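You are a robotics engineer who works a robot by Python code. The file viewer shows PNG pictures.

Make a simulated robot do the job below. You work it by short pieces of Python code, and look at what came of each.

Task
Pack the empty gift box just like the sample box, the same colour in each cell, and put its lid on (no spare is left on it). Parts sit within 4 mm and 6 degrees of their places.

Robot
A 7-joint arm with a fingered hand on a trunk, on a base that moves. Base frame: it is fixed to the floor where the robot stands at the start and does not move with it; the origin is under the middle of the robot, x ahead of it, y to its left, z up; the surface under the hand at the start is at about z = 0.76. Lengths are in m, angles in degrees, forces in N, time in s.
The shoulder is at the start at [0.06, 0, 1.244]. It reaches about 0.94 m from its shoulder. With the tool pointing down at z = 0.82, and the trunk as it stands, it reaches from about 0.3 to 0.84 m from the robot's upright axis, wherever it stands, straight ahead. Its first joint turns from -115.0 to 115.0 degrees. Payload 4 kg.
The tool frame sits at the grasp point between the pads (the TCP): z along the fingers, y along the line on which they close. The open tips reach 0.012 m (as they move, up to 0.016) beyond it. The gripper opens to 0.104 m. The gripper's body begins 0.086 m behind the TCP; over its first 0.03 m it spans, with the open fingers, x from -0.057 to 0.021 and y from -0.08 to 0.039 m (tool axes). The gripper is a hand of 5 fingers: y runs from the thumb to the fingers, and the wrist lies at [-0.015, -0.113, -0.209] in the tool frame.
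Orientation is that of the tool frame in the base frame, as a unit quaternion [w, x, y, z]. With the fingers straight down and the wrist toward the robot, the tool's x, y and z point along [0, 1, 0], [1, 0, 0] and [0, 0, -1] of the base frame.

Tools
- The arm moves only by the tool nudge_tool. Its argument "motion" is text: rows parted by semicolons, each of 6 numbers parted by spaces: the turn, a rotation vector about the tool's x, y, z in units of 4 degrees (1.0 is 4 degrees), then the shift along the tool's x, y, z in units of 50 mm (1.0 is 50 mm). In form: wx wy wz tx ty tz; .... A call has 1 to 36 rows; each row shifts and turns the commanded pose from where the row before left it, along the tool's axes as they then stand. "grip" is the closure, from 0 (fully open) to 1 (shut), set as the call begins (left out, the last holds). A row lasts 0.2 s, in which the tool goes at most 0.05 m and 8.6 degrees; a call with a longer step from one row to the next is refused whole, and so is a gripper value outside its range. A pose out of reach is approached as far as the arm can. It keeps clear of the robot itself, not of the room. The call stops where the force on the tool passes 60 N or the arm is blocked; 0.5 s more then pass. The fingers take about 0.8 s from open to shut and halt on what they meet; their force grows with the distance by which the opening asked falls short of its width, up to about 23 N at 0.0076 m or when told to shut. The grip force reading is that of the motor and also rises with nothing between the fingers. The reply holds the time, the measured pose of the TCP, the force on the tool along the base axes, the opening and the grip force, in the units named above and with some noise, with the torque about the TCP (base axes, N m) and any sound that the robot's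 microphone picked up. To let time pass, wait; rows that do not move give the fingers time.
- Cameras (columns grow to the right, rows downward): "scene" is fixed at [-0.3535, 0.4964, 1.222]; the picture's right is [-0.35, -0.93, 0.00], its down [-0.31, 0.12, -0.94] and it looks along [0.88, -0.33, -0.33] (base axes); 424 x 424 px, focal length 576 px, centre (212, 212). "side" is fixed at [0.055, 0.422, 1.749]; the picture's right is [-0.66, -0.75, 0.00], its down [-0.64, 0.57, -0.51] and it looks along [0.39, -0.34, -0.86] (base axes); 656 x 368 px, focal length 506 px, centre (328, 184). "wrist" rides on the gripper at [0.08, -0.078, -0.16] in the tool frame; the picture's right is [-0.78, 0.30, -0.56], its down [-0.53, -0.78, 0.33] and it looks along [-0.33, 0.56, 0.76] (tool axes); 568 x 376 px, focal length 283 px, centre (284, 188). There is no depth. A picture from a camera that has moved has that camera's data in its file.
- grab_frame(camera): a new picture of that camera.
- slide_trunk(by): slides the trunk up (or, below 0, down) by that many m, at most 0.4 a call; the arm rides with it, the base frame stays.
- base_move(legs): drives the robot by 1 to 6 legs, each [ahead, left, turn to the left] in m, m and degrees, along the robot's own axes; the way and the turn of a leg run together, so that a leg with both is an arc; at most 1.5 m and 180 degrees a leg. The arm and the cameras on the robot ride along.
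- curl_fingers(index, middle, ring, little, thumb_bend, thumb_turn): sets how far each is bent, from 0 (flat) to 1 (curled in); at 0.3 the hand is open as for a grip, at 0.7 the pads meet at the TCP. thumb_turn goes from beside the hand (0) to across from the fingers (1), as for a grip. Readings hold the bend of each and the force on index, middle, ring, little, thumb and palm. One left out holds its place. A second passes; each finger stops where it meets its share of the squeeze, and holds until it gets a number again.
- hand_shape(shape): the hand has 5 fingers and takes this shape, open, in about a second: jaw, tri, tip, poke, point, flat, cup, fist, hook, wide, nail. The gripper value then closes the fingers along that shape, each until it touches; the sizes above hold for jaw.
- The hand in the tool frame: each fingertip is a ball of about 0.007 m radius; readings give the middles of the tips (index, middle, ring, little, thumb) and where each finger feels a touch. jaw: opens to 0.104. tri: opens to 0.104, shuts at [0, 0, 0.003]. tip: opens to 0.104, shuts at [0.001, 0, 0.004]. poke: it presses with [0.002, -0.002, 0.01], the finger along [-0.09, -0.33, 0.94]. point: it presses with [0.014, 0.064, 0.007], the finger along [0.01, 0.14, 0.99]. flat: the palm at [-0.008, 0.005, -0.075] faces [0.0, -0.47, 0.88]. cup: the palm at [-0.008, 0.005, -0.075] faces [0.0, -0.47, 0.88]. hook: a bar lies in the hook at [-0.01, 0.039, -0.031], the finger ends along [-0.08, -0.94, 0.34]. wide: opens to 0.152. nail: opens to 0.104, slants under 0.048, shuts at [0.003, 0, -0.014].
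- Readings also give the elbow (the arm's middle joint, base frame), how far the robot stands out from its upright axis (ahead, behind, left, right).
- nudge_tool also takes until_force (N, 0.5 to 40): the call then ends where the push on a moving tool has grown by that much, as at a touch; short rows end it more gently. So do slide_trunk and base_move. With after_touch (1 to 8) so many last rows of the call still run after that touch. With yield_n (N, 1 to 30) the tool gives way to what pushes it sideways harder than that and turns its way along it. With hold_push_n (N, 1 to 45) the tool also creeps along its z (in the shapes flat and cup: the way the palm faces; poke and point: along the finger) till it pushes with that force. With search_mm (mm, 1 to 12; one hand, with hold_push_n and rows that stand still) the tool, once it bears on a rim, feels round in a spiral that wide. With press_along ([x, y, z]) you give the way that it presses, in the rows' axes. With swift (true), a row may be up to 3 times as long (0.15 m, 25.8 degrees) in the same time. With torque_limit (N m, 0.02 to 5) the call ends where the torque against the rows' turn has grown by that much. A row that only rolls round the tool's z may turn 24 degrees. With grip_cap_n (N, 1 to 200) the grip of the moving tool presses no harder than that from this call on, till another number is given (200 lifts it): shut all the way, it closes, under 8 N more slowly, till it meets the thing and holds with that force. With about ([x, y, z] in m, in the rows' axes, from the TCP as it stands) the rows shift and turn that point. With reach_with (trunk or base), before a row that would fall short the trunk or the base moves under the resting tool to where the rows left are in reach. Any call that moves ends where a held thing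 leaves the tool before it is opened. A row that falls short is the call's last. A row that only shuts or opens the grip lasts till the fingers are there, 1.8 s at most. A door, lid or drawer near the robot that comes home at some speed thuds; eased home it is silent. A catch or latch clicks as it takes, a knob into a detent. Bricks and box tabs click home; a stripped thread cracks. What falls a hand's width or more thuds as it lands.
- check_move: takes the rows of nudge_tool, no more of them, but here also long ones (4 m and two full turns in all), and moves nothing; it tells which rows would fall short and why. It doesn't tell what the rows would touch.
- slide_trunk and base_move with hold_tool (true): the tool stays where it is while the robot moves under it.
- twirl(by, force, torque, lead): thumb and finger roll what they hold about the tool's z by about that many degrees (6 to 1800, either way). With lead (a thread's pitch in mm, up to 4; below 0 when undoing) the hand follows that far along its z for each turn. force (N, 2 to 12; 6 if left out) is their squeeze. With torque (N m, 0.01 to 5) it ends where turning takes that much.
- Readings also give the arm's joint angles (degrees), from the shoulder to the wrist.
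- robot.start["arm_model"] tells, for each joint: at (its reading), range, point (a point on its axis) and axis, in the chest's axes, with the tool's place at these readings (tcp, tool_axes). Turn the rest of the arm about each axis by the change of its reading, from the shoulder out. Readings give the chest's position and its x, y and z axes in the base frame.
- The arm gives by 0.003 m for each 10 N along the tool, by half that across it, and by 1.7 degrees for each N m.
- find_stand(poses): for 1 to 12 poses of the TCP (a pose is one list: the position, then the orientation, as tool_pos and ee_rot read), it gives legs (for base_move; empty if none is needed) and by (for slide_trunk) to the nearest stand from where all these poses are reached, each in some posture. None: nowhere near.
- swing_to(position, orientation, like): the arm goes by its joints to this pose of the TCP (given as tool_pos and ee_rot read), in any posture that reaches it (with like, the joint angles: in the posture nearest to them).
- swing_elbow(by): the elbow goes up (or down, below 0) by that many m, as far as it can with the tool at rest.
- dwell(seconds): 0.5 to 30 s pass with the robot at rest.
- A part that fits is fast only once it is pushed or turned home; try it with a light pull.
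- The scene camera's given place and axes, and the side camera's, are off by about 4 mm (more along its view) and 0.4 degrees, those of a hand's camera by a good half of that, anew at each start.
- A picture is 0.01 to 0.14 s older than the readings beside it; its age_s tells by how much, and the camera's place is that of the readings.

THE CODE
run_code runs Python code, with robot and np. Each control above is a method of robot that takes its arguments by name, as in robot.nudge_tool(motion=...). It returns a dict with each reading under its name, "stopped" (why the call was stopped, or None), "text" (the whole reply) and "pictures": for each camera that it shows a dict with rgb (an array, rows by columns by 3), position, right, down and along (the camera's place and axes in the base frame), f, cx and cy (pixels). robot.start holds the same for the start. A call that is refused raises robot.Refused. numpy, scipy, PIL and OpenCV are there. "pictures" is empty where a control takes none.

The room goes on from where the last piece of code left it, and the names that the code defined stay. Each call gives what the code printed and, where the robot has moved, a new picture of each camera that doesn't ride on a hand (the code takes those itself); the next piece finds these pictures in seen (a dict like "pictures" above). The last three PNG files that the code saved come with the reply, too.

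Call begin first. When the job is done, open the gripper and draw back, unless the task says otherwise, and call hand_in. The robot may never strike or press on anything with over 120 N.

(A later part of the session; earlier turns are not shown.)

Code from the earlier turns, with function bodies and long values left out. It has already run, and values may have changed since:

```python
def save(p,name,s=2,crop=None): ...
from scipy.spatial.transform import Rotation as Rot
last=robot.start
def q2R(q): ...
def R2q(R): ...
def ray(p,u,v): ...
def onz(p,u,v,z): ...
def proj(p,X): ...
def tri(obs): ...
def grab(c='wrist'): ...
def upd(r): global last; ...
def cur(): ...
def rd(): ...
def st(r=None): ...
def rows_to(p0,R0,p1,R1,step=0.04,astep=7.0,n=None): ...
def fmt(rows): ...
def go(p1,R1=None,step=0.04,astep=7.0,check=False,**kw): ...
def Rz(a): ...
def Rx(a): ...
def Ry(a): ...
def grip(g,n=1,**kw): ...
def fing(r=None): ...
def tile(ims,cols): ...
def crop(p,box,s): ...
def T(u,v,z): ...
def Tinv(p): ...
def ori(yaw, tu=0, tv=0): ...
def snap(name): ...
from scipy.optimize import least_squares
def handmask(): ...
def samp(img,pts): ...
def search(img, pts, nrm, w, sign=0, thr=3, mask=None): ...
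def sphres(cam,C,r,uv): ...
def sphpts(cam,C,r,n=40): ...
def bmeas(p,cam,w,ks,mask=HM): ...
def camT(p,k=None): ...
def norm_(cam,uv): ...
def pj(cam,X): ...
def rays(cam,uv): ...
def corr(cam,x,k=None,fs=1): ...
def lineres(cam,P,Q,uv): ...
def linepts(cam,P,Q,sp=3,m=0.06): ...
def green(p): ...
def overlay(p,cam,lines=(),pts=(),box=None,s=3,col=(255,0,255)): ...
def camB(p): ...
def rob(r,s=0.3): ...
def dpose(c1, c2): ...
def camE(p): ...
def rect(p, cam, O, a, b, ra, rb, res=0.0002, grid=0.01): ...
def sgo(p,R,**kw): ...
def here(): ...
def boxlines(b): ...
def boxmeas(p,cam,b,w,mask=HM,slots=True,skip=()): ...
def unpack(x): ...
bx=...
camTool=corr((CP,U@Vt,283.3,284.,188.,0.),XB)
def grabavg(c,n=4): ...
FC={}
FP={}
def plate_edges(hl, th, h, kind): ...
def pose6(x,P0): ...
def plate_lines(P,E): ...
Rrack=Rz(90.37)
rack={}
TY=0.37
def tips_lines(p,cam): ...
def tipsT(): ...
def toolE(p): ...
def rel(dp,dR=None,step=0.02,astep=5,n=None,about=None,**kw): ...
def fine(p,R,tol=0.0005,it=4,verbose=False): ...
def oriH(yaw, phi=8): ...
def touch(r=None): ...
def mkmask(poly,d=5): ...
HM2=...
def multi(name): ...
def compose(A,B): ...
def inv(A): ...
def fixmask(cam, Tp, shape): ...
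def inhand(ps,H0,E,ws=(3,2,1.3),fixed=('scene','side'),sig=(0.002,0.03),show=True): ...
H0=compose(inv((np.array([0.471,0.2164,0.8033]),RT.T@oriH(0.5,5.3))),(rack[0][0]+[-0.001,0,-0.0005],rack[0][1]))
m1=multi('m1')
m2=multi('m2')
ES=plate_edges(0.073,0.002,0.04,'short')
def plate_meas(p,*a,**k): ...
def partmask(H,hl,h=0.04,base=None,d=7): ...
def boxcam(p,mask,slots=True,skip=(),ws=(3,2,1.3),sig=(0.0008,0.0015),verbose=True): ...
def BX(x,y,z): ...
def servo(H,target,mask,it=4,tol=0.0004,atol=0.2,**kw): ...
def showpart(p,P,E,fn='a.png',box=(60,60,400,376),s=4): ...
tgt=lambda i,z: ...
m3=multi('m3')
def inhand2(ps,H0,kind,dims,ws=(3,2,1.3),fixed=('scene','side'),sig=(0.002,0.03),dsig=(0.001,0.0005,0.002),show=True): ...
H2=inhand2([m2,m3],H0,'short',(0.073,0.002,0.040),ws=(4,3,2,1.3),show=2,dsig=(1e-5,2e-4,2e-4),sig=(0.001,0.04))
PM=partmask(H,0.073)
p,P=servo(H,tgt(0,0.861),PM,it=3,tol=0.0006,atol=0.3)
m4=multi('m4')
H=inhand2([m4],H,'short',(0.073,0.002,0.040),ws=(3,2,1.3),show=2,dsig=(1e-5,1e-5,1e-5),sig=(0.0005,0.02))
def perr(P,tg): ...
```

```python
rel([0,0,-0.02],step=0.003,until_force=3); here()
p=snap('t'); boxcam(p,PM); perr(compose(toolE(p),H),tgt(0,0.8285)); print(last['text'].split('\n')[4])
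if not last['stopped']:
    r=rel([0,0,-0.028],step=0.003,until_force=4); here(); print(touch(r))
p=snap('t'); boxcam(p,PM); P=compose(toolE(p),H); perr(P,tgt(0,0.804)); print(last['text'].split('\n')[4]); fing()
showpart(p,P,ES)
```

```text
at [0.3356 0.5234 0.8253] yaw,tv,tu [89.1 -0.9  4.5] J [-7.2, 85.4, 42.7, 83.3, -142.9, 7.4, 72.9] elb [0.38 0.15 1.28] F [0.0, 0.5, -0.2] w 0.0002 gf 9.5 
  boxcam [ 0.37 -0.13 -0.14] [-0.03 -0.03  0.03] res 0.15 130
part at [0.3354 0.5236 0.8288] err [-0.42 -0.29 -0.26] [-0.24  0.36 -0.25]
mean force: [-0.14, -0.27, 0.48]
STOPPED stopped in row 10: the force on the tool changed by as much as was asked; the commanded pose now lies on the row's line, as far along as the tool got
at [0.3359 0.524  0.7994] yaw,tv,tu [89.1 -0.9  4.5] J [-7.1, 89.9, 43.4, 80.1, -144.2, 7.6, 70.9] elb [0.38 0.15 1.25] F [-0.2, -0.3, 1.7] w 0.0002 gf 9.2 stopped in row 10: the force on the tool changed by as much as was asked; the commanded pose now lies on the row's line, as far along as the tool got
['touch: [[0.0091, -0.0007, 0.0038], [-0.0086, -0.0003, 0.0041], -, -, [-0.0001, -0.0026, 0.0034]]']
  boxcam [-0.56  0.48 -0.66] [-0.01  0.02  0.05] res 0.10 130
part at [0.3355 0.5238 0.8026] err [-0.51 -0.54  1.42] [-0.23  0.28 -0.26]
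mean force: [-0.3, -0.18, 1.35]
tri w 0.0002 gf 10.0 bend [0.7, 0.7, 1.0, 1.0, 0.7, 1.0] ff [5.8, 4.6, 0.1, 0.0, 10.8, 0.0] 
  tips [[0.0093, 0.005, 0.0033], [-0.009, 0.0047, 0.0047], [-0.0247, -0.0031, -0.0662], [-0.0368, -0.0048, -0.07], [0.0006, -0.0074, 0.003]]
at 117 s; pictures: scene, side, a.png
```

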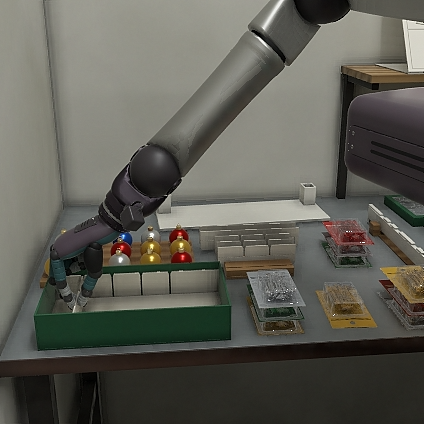

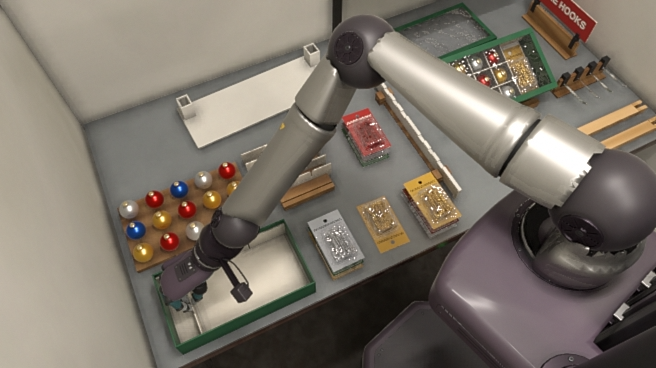

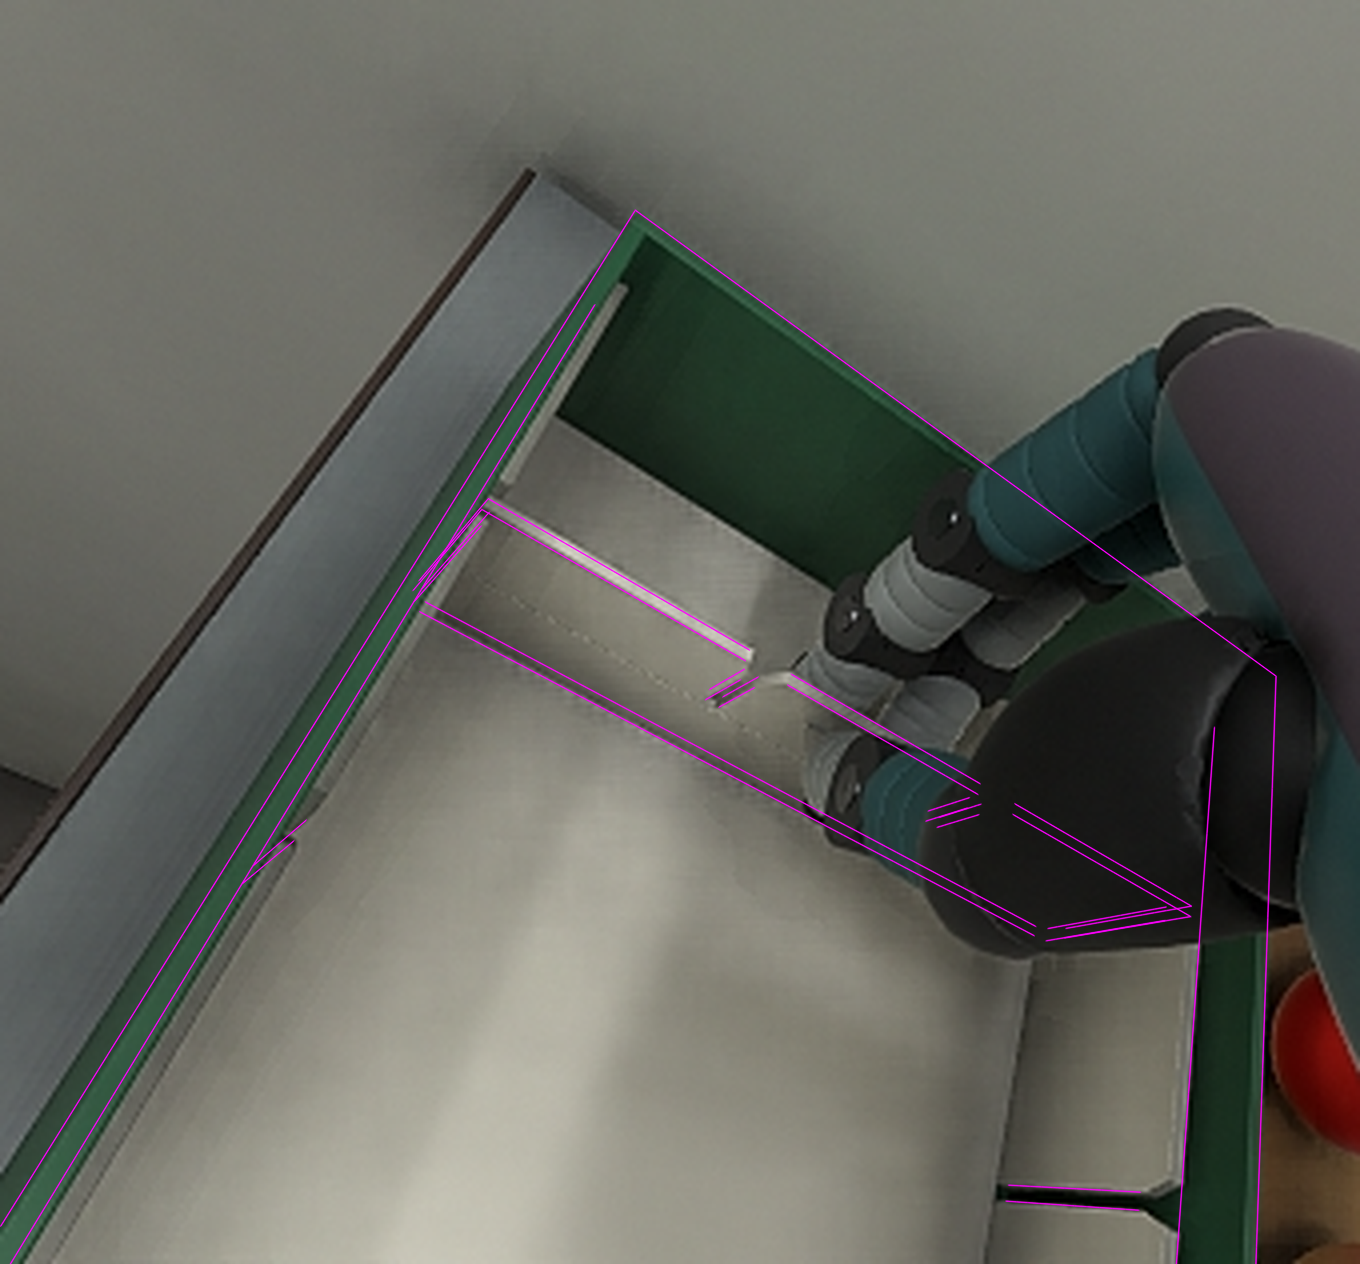

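```python
def onzT(cam,u,v,z):
    d=rays(cam,[u,v]); return cam[0]+d*(z-cam[0][2])/d[2]
print('table left edge',onzT(p['cam'],545/4+60,175/4+60,0.761),onzT(p['cam'],615/4+60,228/4+60,0.761))
grip(0.90,4); fing()
rel([0,0,0.02],step=0.005,until_force=3); rel([0,-0.04,0.06],step=0.02); here()
p=snap('t'); boxcam(p,HM2); showpart(p,tgt(0,0.8035),ES)
crop(grabavg('side'),(130,200,330,368),6).save('b.png')
```

```text
table left edge [0.2411 0.6229 0.761 ] [0.2589 0.6223 0.761 ]
tri w 0.0105 gf 0.0 bend [0.65, 0.66, 0.95, 0.96, 0.66, 1.0] ff [0.0, 0.0, 0.0, 0.1, 0.0, 0.0] 
  tips [[0.0086, 0.0127, 0.005], [-0.009, 0.0125, 0.004], [-0.0243, -0.0068, -0.0563], [-0.0363, -0.0082, -0.0618], [0.0004, -0.0133, 0.0026]]
at [0.3367 0.4829 0.8798] yaw,tv,tu [89.1 -0.9  4.6] J [0.8, 78.1, 46.2, 95.0, -135.9, 9.7, 65.2] elb [0.39 0.1  1.32] F [0.5, 0.2, 0.1] w 0.0105 gf 0.0 
  boxcam [-0.18 -0.2  -0.91] [-0.05  0.01  0.04] res 0.10 146
at 122 s; pictures: scene, side, a.png, b.png
```

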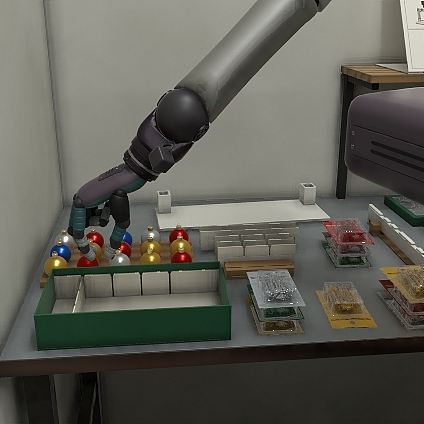

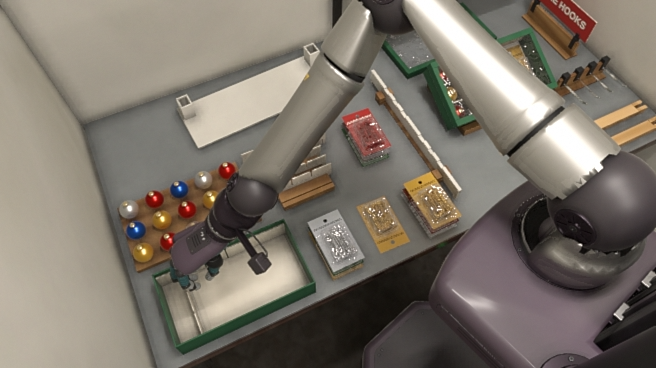

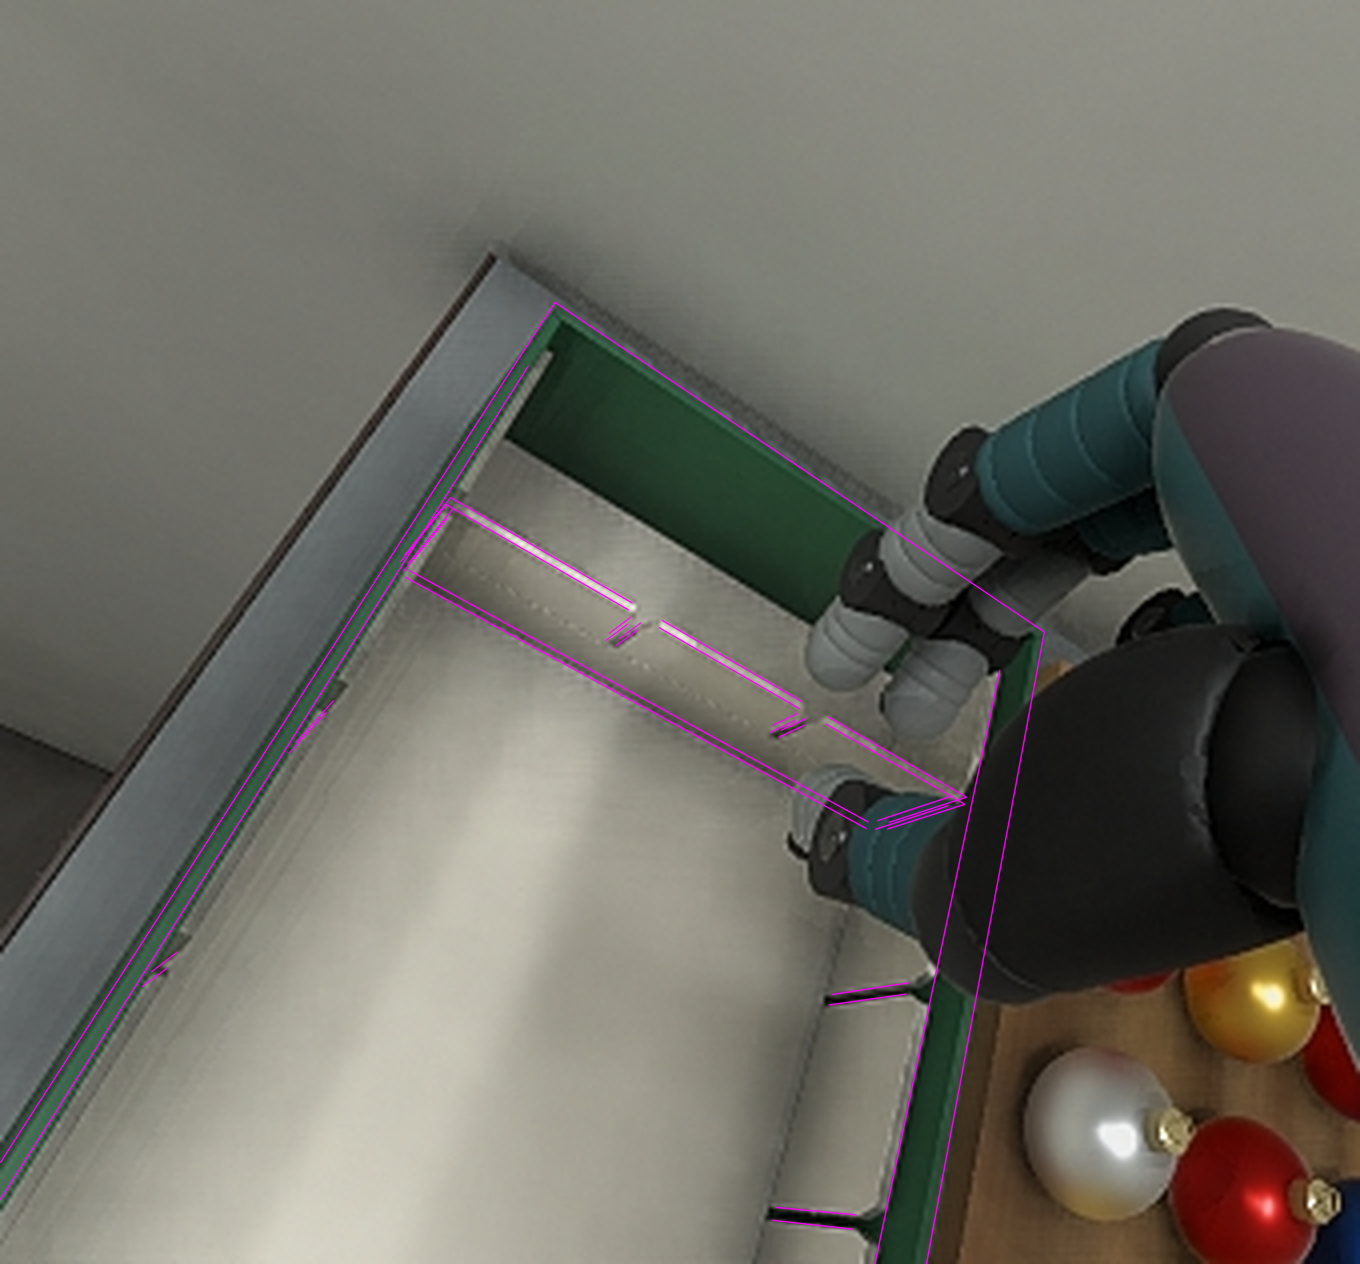

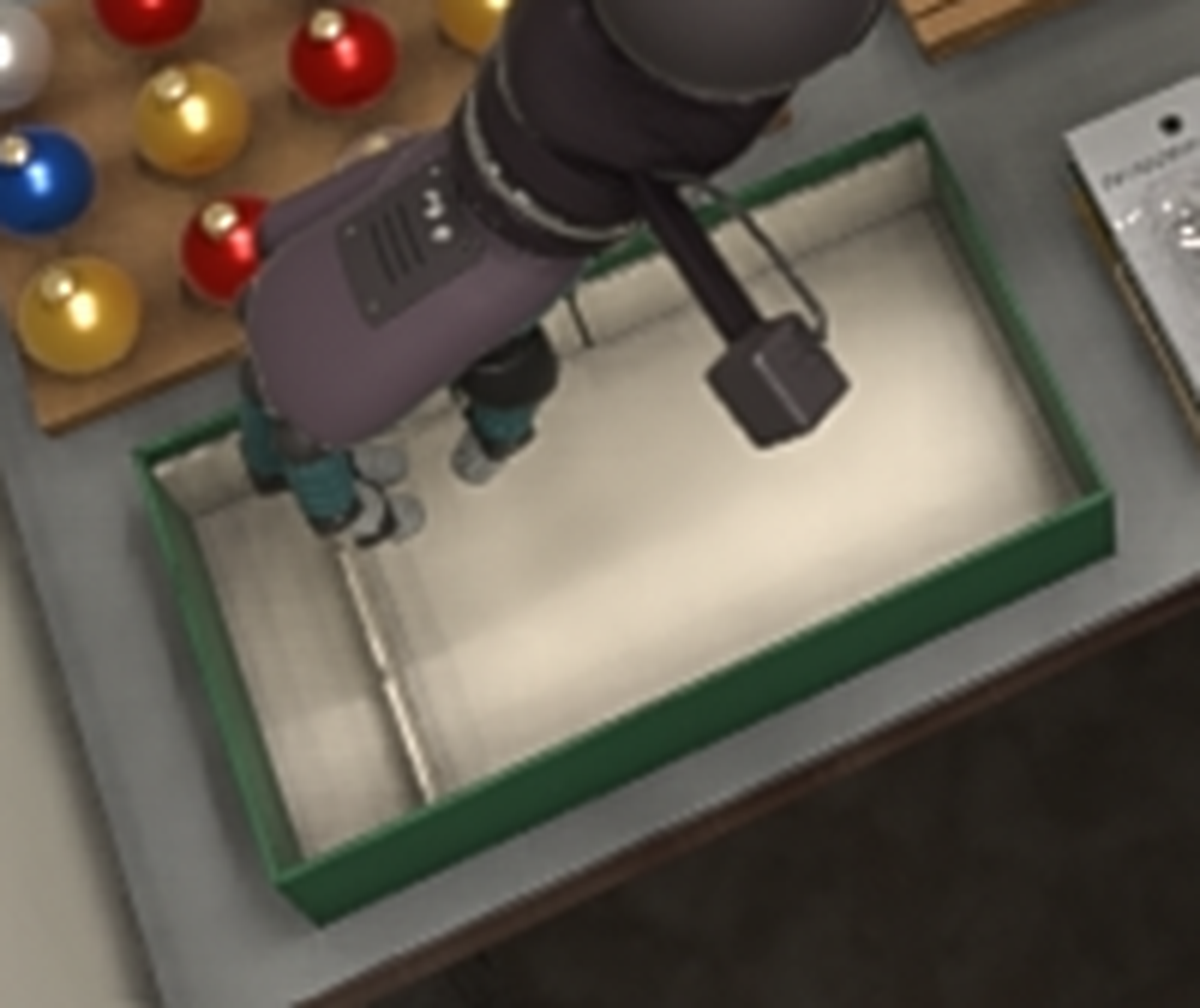

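```python
def boxcheck(ps=None,update=False,skip=()):
    ps=ps or {c:grabavg(c,4) for c in ('scene','side')}
    b=bx.copy()
    for w in (2.5,1.5,1.5):
        M={c:boxmeas(ps[c],FC[c],b,w,None,True,skip) for c in ps}
        def f(x):
            L=boxlines(np.r_[x,bx[3:]]); return np.concatenate([rob(lineres(FC[c],L[k][0],L[k][1],uv),0.2) for c in M for k,uv in M[c]])
        s=least_squares(f,b[:3],x_scale=[1e-3,1e-3,0.3]); b[:3]=s.x
    print('box',b[:3],'shift mm/deg',((b-bx)[:3]*[1000,1000,1]).round(2))
    return b
b0=boxcheck(FP)
def ensure_elbow(zmin=1.33):
    if last['elbow'][2]<zmin: upd(robot.swing_elbow(by=zmin+0.03-last['elbow'][2]))
def pick_div(i,dv=0.0):
    u,v=rack[i][0][:2]; u=0.4715+0.02795*i; v=v+dv
    sgo((0.42,0.33,0.90),oriH(TY+45,8)); ensure_elbow(1.36)
    sgo((u-0.001,v,0.87),oriH(TY,8)); ensure_elbow(1.35); here()
    boxcheck()
    grip(0.935,3,grip_cap_n=10)
    sgo((u-0.001,v,0.825),oriH(TY,8),step=0.02)
    q=fine((u-0.0012,v,0.820),oriH(TY,8),tol=0.0007,it=3)
    z=toolE(q)[0][2]
    r=rel([0,0,0.8035-z],step=0.004,until_force=3); here()
    if r['stopped']: fing(); print(touch()); raise Exception('touch')
    q=snap('t'); tp=toolE(q)[0]
    rel([u-0.0003-tp[0],0,0.8033-tp[2]],Ry(3),astep=1,until_force=3)
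    grip(1.0,6,grip_cap_n=10); fing(); print(touch())
    q=snap('t'); Tp=toolE(q); print(Tp[0])
    H0=compose(inv(Tp),(np.array([u,rack[i][0][1],0.8058]),Rrack))
    H0[0][1]=-0.0008
    rel([0,0,0.02],step=0.003,until_force=5); rel([0,0,0.065],step=0.015); here(); fing()
    return H0
H0=pick_div(1)
p=snap('t'); save(p,'a.png',3,(120,120,420,376))
```

```text
box [0.3355 0.4333 0.3837] shift mm/deg [-0.12 -0.07  0.01]
at [0.4976 0.2166 0.8701] yaw,tv,tu [ 0.5 -7.9  0.4] J [10.3, 68.6, 28.2, 111.1, -143.6, 54.1, 147.8] elb [0.38 0.05 1.38] F [-0.8, -0.3, -0.5] w 0.0105 gf 0.2 
box [0.336  0.4336 0.182 ] shift mm/deg [ 0.35  0.31 -0.19]
fine err [-0.51 -0.58  0.23] [0.12 0.15 0.27]
at [0.4978 0.2165 0.8052] yaw,tv,tu [ 0.  -8.1 -0.1] J [8.9, 79.5, 26.0, 104.1, -148.8, 57.0, 150.4] elb [0.4  0.06 1.31] F [0.6, -0.7, 0.4] w 0.0075 gf 0.1 
tri w 0.0001 gf 9.8 bend [0.7, 0.7, 1.0, 1.0, 0.7, 1.0] ff [3.9, 5.4, 0.0, 0.1, 9.4, 0.0] 
  tips [[0.0089, 0.0057, 0.0038], [-0.009, 0.0057, 0.0043], [-0.0237, -0.0064, -0.0628], [-0.0361, -0.0062, -0.0682], [0.0003, -0.0059, 0.003]]
['touch: [[0.0086, 0.001, 0.0034], [-0.0088, 0.0012, 0.0027], -, -, [0.0, -0.0004, 0.0034]]']
[0.5    0.2169 0.8031]
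at [0.5005 0.2169 0.8882] yaw,tv,tu [ 0.3 -5.4 -0.5] J [10.5, 64.6, 28.9, 111.3, -137.6, 49.7, 143.2] elb [0.38 0.04 1.4 ] F [1.1, 0.6, -0.6] w 0.0001 gf 9.6 
tri w 0.0001 gf 9.6 bend [0.7, 0.7, 1.0, 1.0, 0.7, 1.0] ff [4.3, 5.4, 0.0, 0.1, 9.8, 0.0] 
  tips [[0.0091, 0.007, 0.0025], [-0.009, 0.0057, 0.0043], [-0.0251, -0.0058, -0.0647], [-0.0367, -0.0056, -0.0696], [0.0003, -0.0059, 0.003]]
at 143 s; pictures: scene, side, a.png
```

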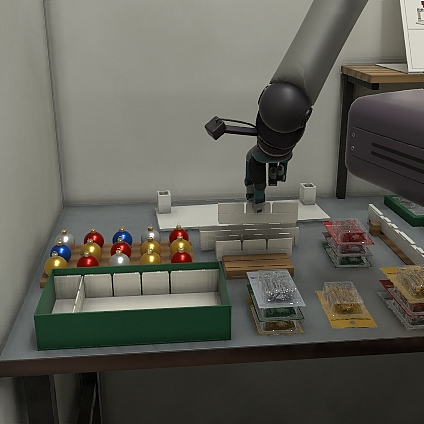

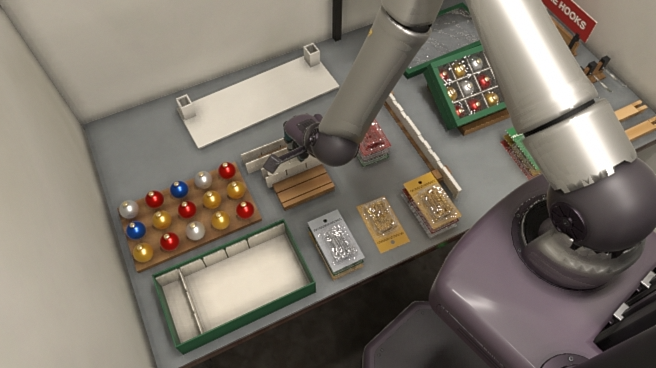

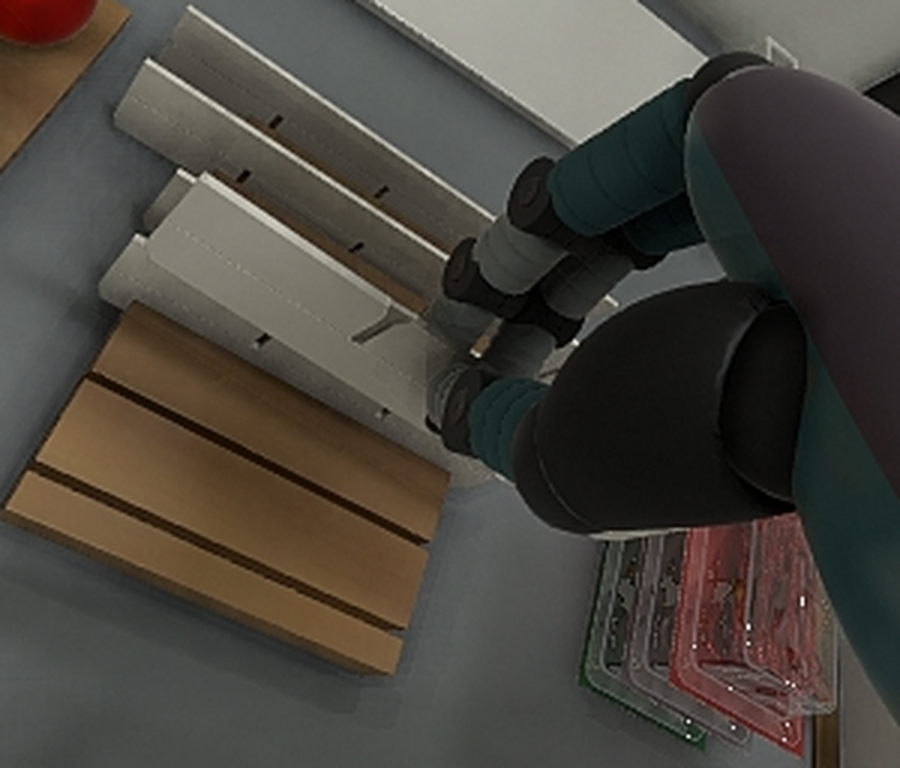

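```python
def boxupdate(skip=()):
    global bx
    b=boxcheck(skip=skip); bx[:3]=b[:3]-(b0[:3]-bx0[:3])
bx0=bx.copy(); boxupdate(); print(bx)
def coarse(p,H0,E,yaws=np.arange(-8,8.1,0.75),tilts=np.arange(-8,8.1,1.0),ys=np.arange(-0.002,0.0021,0.001)):
    green(p); g=np.sqrt(sum(np.gradient(p['col'][...,c],axis=a)**2 for c in range(3) for a in (0,1))); g=np.minimum(g,25); g[HM2]=0
    o=H0[1].T@(camTool[0]-H0[0]); X=[]
    for A,B,n1,n2,nm in E:
        if nm!='slot' and ((o-A)@n1)*((o-A)@n2)<0:
            n=int(np.linalg.norm(B-A)/0.002); X.append(A+(B-A)*np.linspace(0,1,n)[:,None])
    X=np.concatenate(X); X=X[X[:,0]>0.02]; best=(-1,)
    piv=np.array([0,0,0.004])
    for yw in yaws:
        for tl in tilts:
            R=Rz(yw)@Rx(tl)
            for y in ys:
                Hh=(piv+R@(H0[0]-piv)+[0,y,0],R@H0[1])
                sc=samp(g,pj(camTool,X@Hh[1].T+Hh[0])).mean()-0.02*abs(tl)-200*abs(y)
                if sc>best[0]: best=(sc,yw,tl,y,Hh)
    print('coarse',best[:4]); return best[4]
def hover_short(i,H0):
    sgo((0.38,0.36,0.895),oriH(TY+55,5.3))
    sgo((0.3356,BX(0,bx[10]-0.048*i,0)[1],0.875),oriH(TY+90,4.5)); here()
    m=multi('m'); boxcam(m,partmask(H0,0.073,d=17))
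    Hc=coarse(m,H0,ES)
    H=inhand2([m],Hc,'short',(0.073,0.002,0.040),ws=(3,2,1.3),show=2,dsig=(1e-5,1e-5,1e-5),sig=(0.0008,0.02))
    print(H); return H
H=hover_short(1,H0)
```

```text
box [0.3361 0.4336 0.2394] shift mm/deg [ 0.45  0.3  -0.13]
[0.3362 0.4337 0.2287 0.0771 0.14   0.8175 0.0031 0.7633 0.805  0.0711 0.09   0.0026]
at [0.335  0.4763 0.8746] yaw,tv,tu [90.5  0.2  4.4] J [-1.2, 75.7, 41.5, 95.0, -155.2, 5.1, 86.8] elb [0.38 0.11 1.34] F [-0.4, 0.2, -0.5] w 0.0001 gf 10.1 
  boxcam [0.11 0.07 0.24] [ 0.02 -0.01  0.  ] res 0.09 143
coarse (np.float64(21.240116686466425), np.float64(2.5), np.float64(-1.0), np.float64(0.002))
in hand [-0.6063  0.6034 -2.8421] change [-0.1  -0.46 -0.11] [-0.07  0.51 -0.  ] sd [0.16 0.3  0.56] [0.21 0.52 0.27] dims [73.      1.9999 40.    ]
0 w [('bot', 47, -0.0), ('slot', 5, 0.03), ('top', 37, 0.0), ('end', 12, -0.03)]
0 scene [('bot', 14, 0.09), ('end', 11, -0.12)]
0 side [('bot', 6, -0.29), ('top', 4, -0.2)]
(array([-0.0006,  0.0006, -0.0028]), array([[ 0.9989,  0.0422, -0.021 ],
       [ 0.0437, -0.9963,  0.0742],
       [-0.0178, -0.0751, -0.997 ]]))
at 148 s; pictures: scene, side, a.png
```

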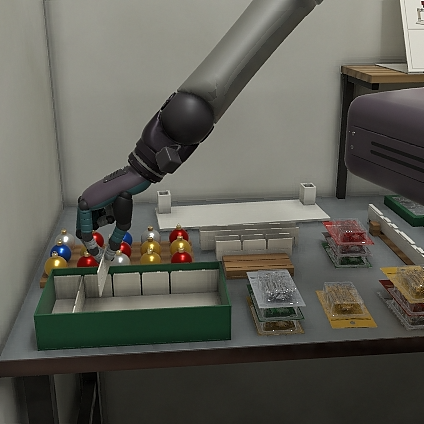

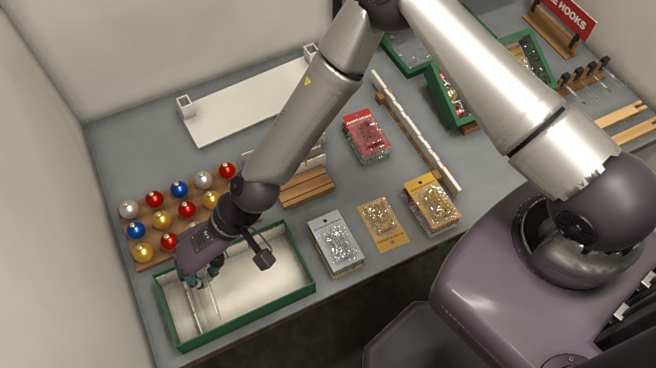

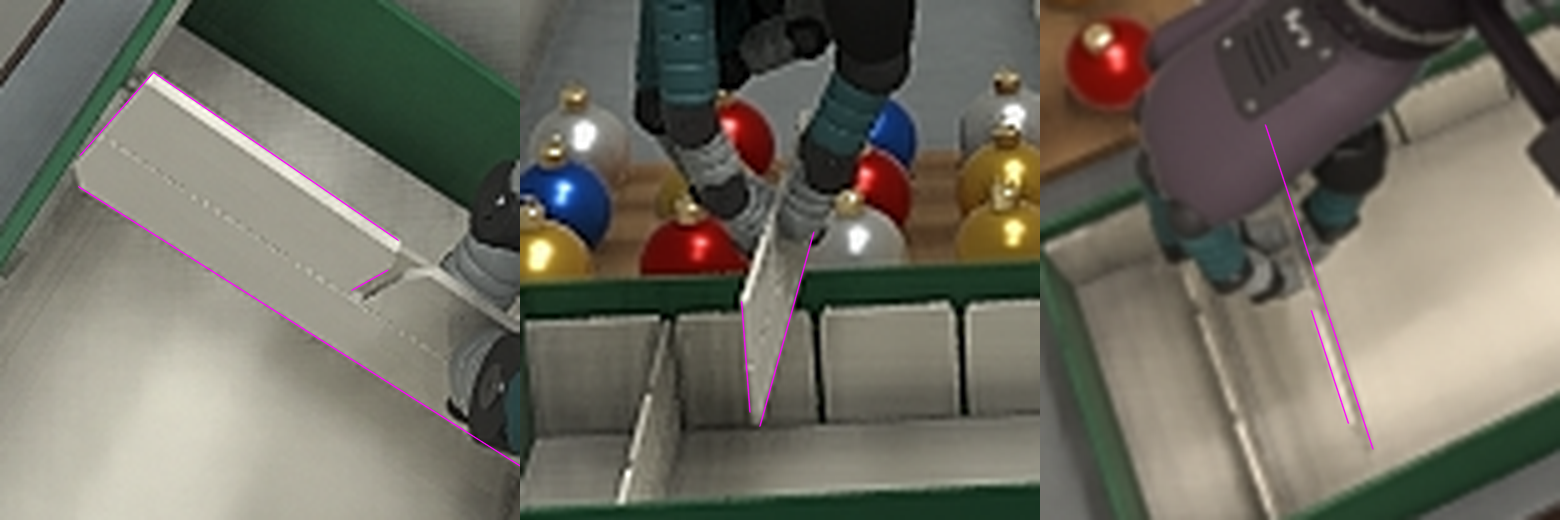

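```python
def meanF(): return last.get('mean force')
def insert_short(i,H):
    PM=partmask(H,0.073)
    p,P=servo(H,tgt(i,0.862),PM,it=3,tol=0.0006,atol=0.3,verbose=False)
    m=multi('m'); boxcam(m,PM)
    H=inhand2([m],H,'short',(0.073,0.002,0.040),ws=(3,2,1.3),show=0,dsig=(1e-5,1e-5,1e-5),sig=(0.0005,0.012))
    p,P=servo(H,tgt(i,0.861),PM,it=3,tol=0.0006,atol=0.4,verbose=False)
    r=rel([0,0,0.8485-P[0][2]],step=0.003,until_force=2.5)
    if r['stopped']: raise Exception('early touch')
    p,P=servo(H,tgt(i,0.8485),PM,it=3,tol=0.0007,atol=0.5,verbose=False)
    r=rel([0,0,0.800-P[0][2]],step=0.003,until_force=4); here()
    p=snap('t'); boxcam(p,PM); P=compose(toolE(p),H); perr(P,tgt(i,0.8035)); print(meanF()); fing()
    showpart(p,P,ES,'b.png',s=3)
    return P
P=insert_short(1,H)
```

```text
part err [  0.48  -1.84 -15.21] [-0.02 -1.33  2.21]
part err [ 0.88 -0.42 -0.48] [-0.07 -0.03 -0.17]
part err [0.16 0.29 0.22] [-0.1   0.02 -0.17]
  boxcam [0.56 0.68 0.04] [ 0.01 -0.03  0.04] res 0.12 147
in hand [-0.3902  0.4261 -2.6647] change [ 0.22 -0.18  0.18] [-0.41 -0.3  -0.01] sd [0.13 0.23 0.4 ] [0.19 0.4  0.23] dims [73.      1.9998 40.    ]
part err [ 0.37  0.47 -0.59] [-0.52  0.3  -0.17]
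part err [-0.27 -0.32 -0.67] [0.09 0.23 0.29]
part err [-0.65 -0.68  0.52] [0.06 0.21 0.41]
at [0.3342 0.4755 0.7994] yaw,tv,tu [92.3 -1.   3.9] J [1.0, 90.3, 44.9, 87.1, -143.0, 7.8, 61.0] elb [0.4  0.11 1.25] F [0.3, -0.3, 3.2] w 0.0001 gf 9.8 
  boxcam [ 0.3   0.28 -0.02] [ 0.   -0.01  0.01] res 0.08 135
part at [0.3352 0.4762 0.8017] err [ 0.83 -0.59  1.82] [0.02 0.21 0.34]
[-0.09, -0.39, 3.88]
tri w 0.0001 gf 10.5 bend [0.7, 0.71, 1.0, 1.0, 0.7, 1.0] ff [4.0, 5.3, 0.1, 0.0, 9.9, 0.1] 
  tips [[0.0078, 0.0062, 0.0031], [-0.0094, 0.005, 0.0032], [-0.024, -0.0039, -0.066], [-0.0365, -0.0056, -0.071], [0.0003, -0.0059, 0.003]]
at 159 s; pictures: scene, side, b.png
```

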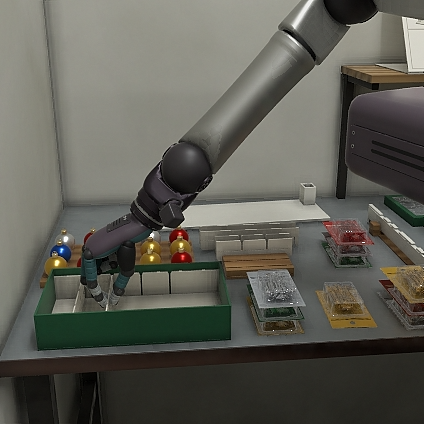

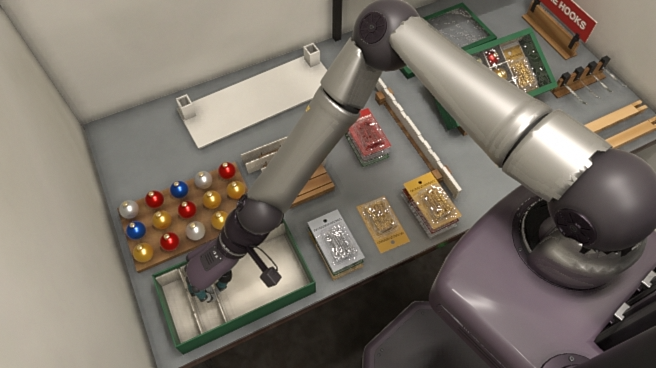

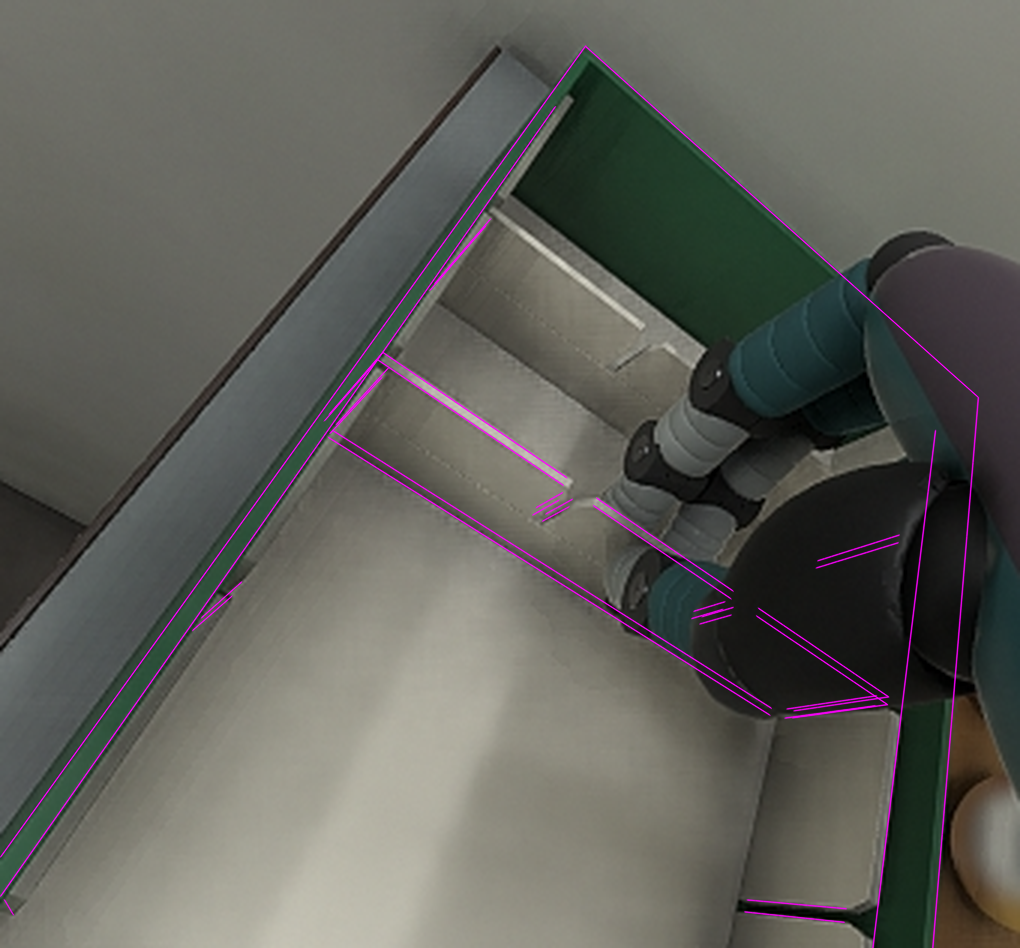

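```python
def release_div():
    rel([0,0,0.001],step=0.005)
    grip(0.90,4)
    rel([0,0,0.02],step=0.005,until_force=3); rel([0,0,0.07],step=0.025)
release_div()
H0=pick_div(2); boxupdate()
H=hover_short(2,H0)
```

```text
at [0.5287 0.2159 0.8698] yaw,tv,tu [ 0.6 -8.4  0.1] J [10.6, 67.6, 27.2, 107.3, -142.4, 50.2, 145.2] elb [0.38 0.05 1.38] F [0.7, 0.4, -0.5] w 0.0107 gf 0.0 
box [0.3363 0.4336 0.2818] shift mm/deg [ 0.14 -0.07  0.05]
fine err [ 0.08 -0.18 -0.37] [ 0.1  -0.14 -0.16]
at [0.5245 0.2164 0.8042] yaw,tv,tu [ 0.5 -7.9 -0. ] J [9.6, 78.4, 25.5, 100.6, -147.9, 52.3, 147.8] elb [0.4  0.05 1.31] F [-0.1, -0.7, -0.1] w 0.0073 gf 0.0 
tri w 0.0 gf 9.8 bend [0.7, 0.7, 1.0, 1.0, 0.71, 1.0] ff [3.8, 4.3, 0.0, 0.0, 7.9, 0.0] 
  tips [[0.0093, 0.0057, 0.0037], [-0.0096, 0.0061, 0.0032], [-0.0254, -0.0052, -0.0638], [-0.0368, -0.0057, -0.0705], [0.0004, -0.0058, 0.0032]]
['touch: [[0.0083, 0.0011, 0.0037], [-0.0089, 0.0007, 0.0028], -, -, [0.0004, -0.0007, 0.003]]']
[0.5264 0.2171 0.8031]
at [0.5274 0.2169 0.8869] yaw,tv,tu [ 0.1 -4.7  0. ] J [10.6, 64.1, 27.5, 107.0, -135.5, 44.7, 140.4] elb [0.37 0.04 1.4 ] F [0.3, -0.7, -0.1] w 0.0005 gf 9.7 
tri w 0.0005 gf 9.7 bend [0.7, 0.7, 1.0, 1.0, 0.71, 1.0] ff [4.0, 4.4, 0.0, 0.1, 8.3, 0.1] 
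  tips [[0.0082, 0.0063, 0.0032], [-0.0096, 0.0061, 0.0032], [-0.0257, -0.0053, -0.065], [-0.0368, -0.0057, -0.0705], [0.0004, -0.0058, 0.0032]]
box [0.3362 0.4336 0.1972] shift mm/deg [ 0.05 -0.05 -0.03]
at [0.3356 0.4287 0.8768] yaw,tv,tu [90.3 -0.1  4.5] J [7.6, 75.1, 44.2, 102.6, -157.9, 7.2, 83.8] elb [0.39 0.06 1.33] F [0.2, 0.1, -0.2] w 0.0005 gf 9.9 
  boxcam [0.13 0.26 0.39] [ 0.02 -0.01 -0.  ] res 0.07 139
coarse (np.float64(17.72335161263794), np.float64(1.75), np.float64(-1.0), np.float64(0.001))
in hand [ 0.2228 -0.8536 -1.7013] change [ 0.77 -0.92  0.84] [-2.06 -0.65 -0.34] sd [0.17 0.32 0.59] [0.22 0.52 0.29] dims [73.0001  1.9995 39.9998]
0 w [('bot', 41, 0.06), ('slot', 4, 0.15), ('top', 37, -0.03), ('end', 12, -0.01)]
0 scene [('bot', 13, -0.35), ('end', 10, -0.05)]
0 side [('top', 10, 0.52), ('bot', 9, 0.02)]
(array([ 0.0002, -0.0009, -0.0017]), array([[ 0.9997,  0.0202,  0.0098],
       [ 0.0198, -0.9992,  0.0353],
       [ 0.0105, -0.0351, -0.9993]]))
at 186 s; pictures: scene, side, a.png
```

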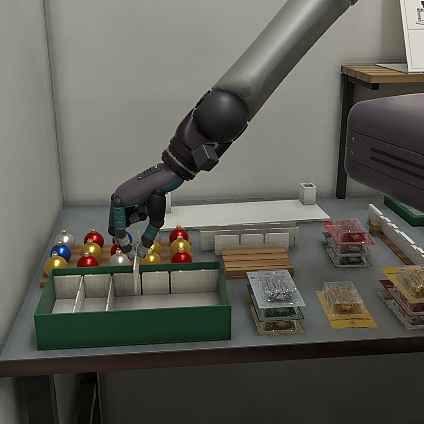

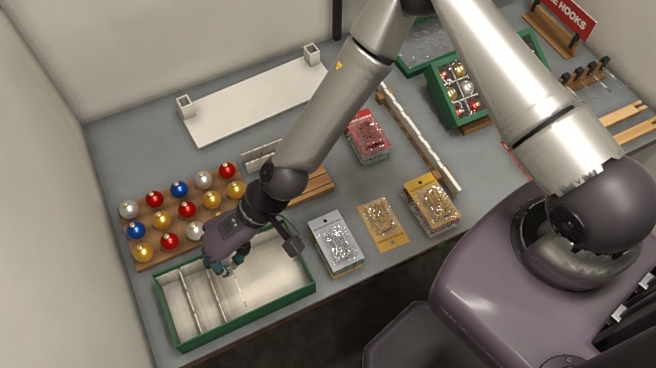

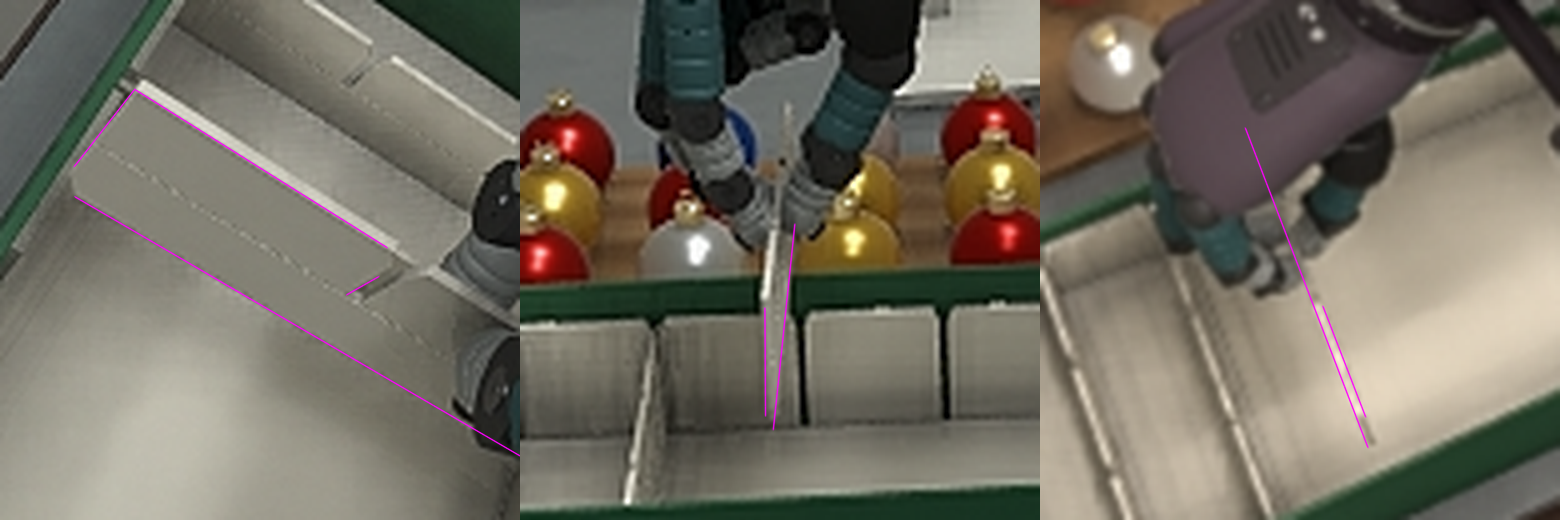

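```python
def plate_meas(p,cam,P,E,w,mask,use=('top','bot','end'),thr=8):
    if p.get('skip'): return []
    green(p); M=[]; o=P[1].T@(cam[0]-P[0]); wrist=cam[2]<300
    for i,(A,B,n1,n2,nm) in enumerate(E):
        if nm not in use: continue
        sil=((o-A)@n1)*((o-A)@n2)<0
        band=wrist and nm=='top'
        if not sil and not band: continue
        pts,nr=linepts(cam,P[0]+P[1]@A,P[0]+P[1]@B,2,0.08)
        if len(pts)==0: continue
        if band:
            m=P[0]+P[1]@((A+B)/2); sg=np.sign((pj(cam,m-P[1]@n1*1e-3)-pj(cam,m))@nr[len(nr)//2])
            uv,ok=search(p['gr'],pts,nr,w,sg,thr,mask)
        else: uv,ok=search(p['col'],pts,nr,w,0,thr,mask)
        if ok.sum()>3: M.append((i,uv[ok]))
    return M
m=multi('m'); boxcam(m,partmask(H,0.073,d=17))
Hc=coarse(m,H0,ES)
H=inhand2([m],Hc,'short',(0.073,0.002,0.040),ws=(3,2,1.3),show=2,dsig=(1e-5,3e-4,1e-5),sig=(0.0008,0.02)); print(H)
```

```text
boxcam [0.11 0.27 0.34] [ 0.02 -0.   -0.  ] res 0.07 139
coarse (np.float64(17.87796235904495), np.float64(1.75), np.float64(-1.0), np.float64(0.001))
in hand [-0.0301  0.2697 -2.8452] change [ 0.52  0.2  -0.31] [ 0.23  0.17 -0.42] sd [0.16 0.29 0.55] [0.21 0.48 0.27] dims [73.0001  2.0439 40.    ]
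0 w [('top', 37, 0.0), ('bot', 39, 0.09), ('slot', 5, 0.01), ('top', 37, 0.04), ('end', 13, -0.02)]
0 scene [('bot', 12, -0.05), ('end', 10, -0.15)]
0 side [('bot', 11, 0.17), ('top', 7, 0.22)]
(array([-0.    ,  0.0003, -0.0028]), array([[ 0.9998,  0.018 , -0.0043],
       [ 0.0182, -0.997 ,  0.0752],
       [-0.0029, -0.0753, -0.9972]]))
at 187 s; pictures: scene, side, a.png
```

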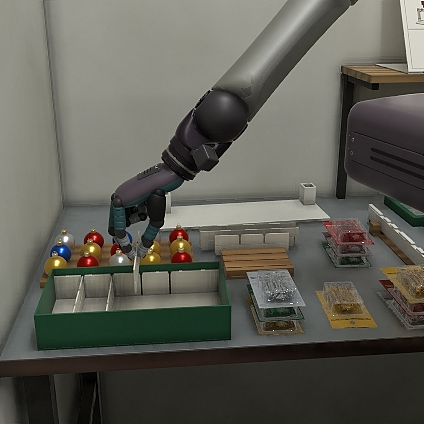

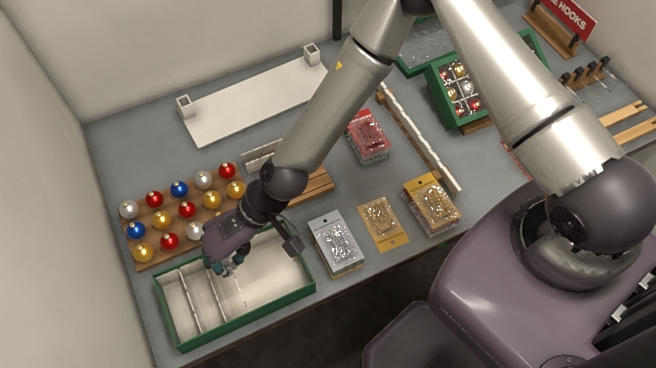

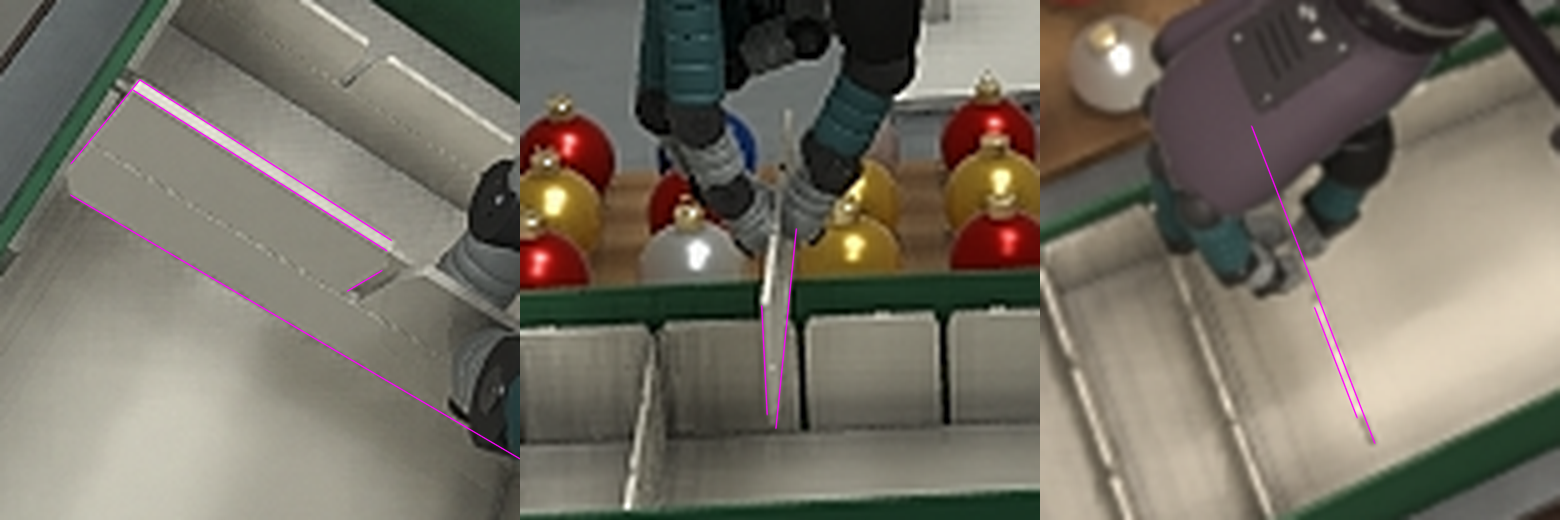

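```python
P=insert_short(2,H)
```

```text
part err [  1.02  -1.6  -18.01] [-0.33 -0.08  1.06]
part err [0.42 0.19 0.67] [ 0.36 -0.26 -0.12]
part err [-0.43  0.12  0.74] [-0.21 -0.27 -0.14]
  boxcam [0.18 0.22 0.6 ] [ 0.02 -0.01 -0.  ] res 0.09 143
in hand [ 0.0011  0.2596 -3.0083] change [ 0.03 -0.01 -0.16] [ 0.   -0.   -0.03] sd [0.13 0.22 0.4 ] [0.19 0.39 0.23] dims [73.0001  2.0011 40.    ]
part err [-0.36  0.13 -0.5 ] [-0.16 -0.27 -0.16]
part err [-0.38 -0.11 -0.5 ] [-0.16 -0.25 -0.17]
STOPPED stopped in row 17: the force on the tool changed by as much as was asked; the commanded pose now lies on the row's line, as far along as the tool got
at [0.3372 0.4281 0.7996] yaw,tv,tu [91.3  0.1  4.6] J [11.5, 91.1, 48.0, 95.0, -139.8, 10.1, 51.3] elb [0.41 0.04 1.24] F [-0.1, -1.0, 1.0] w 0.0006 gf 10.4 stopped in row 17: the force on the tool changed by as much as was asked; the commanded pose now lies on the row's line, as far along as the tool got
  boxcam [-0.17  0.29 -0.21] [-0.    0.02  0.  ] res 0.11 116
part at [0.3366 0.4282 0.8022] err [-0.19 -0.49  1.32] [-0.16 -0.25 -0.16]
[-0.28, 0.16, 0.7]
tri w 0.0006 gf 10.3 bend [0.7, 0.71, 1.0, 1.0, 0.7, 1.0] ff [3.8, 4.7, 0.1, 0.1, 8.7, 0.1] 
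  tips [[0.0087, 0.0066, 0.0033], [-0.0096, 0.0063, 0.0033], [-0.0257, -0.0053, -0.065], [-0.0368, -0.0057, -0.0705], [-0.0006, -0.0075, 0.0021]]
at 198 s; pictures: scene, side, b.png
```

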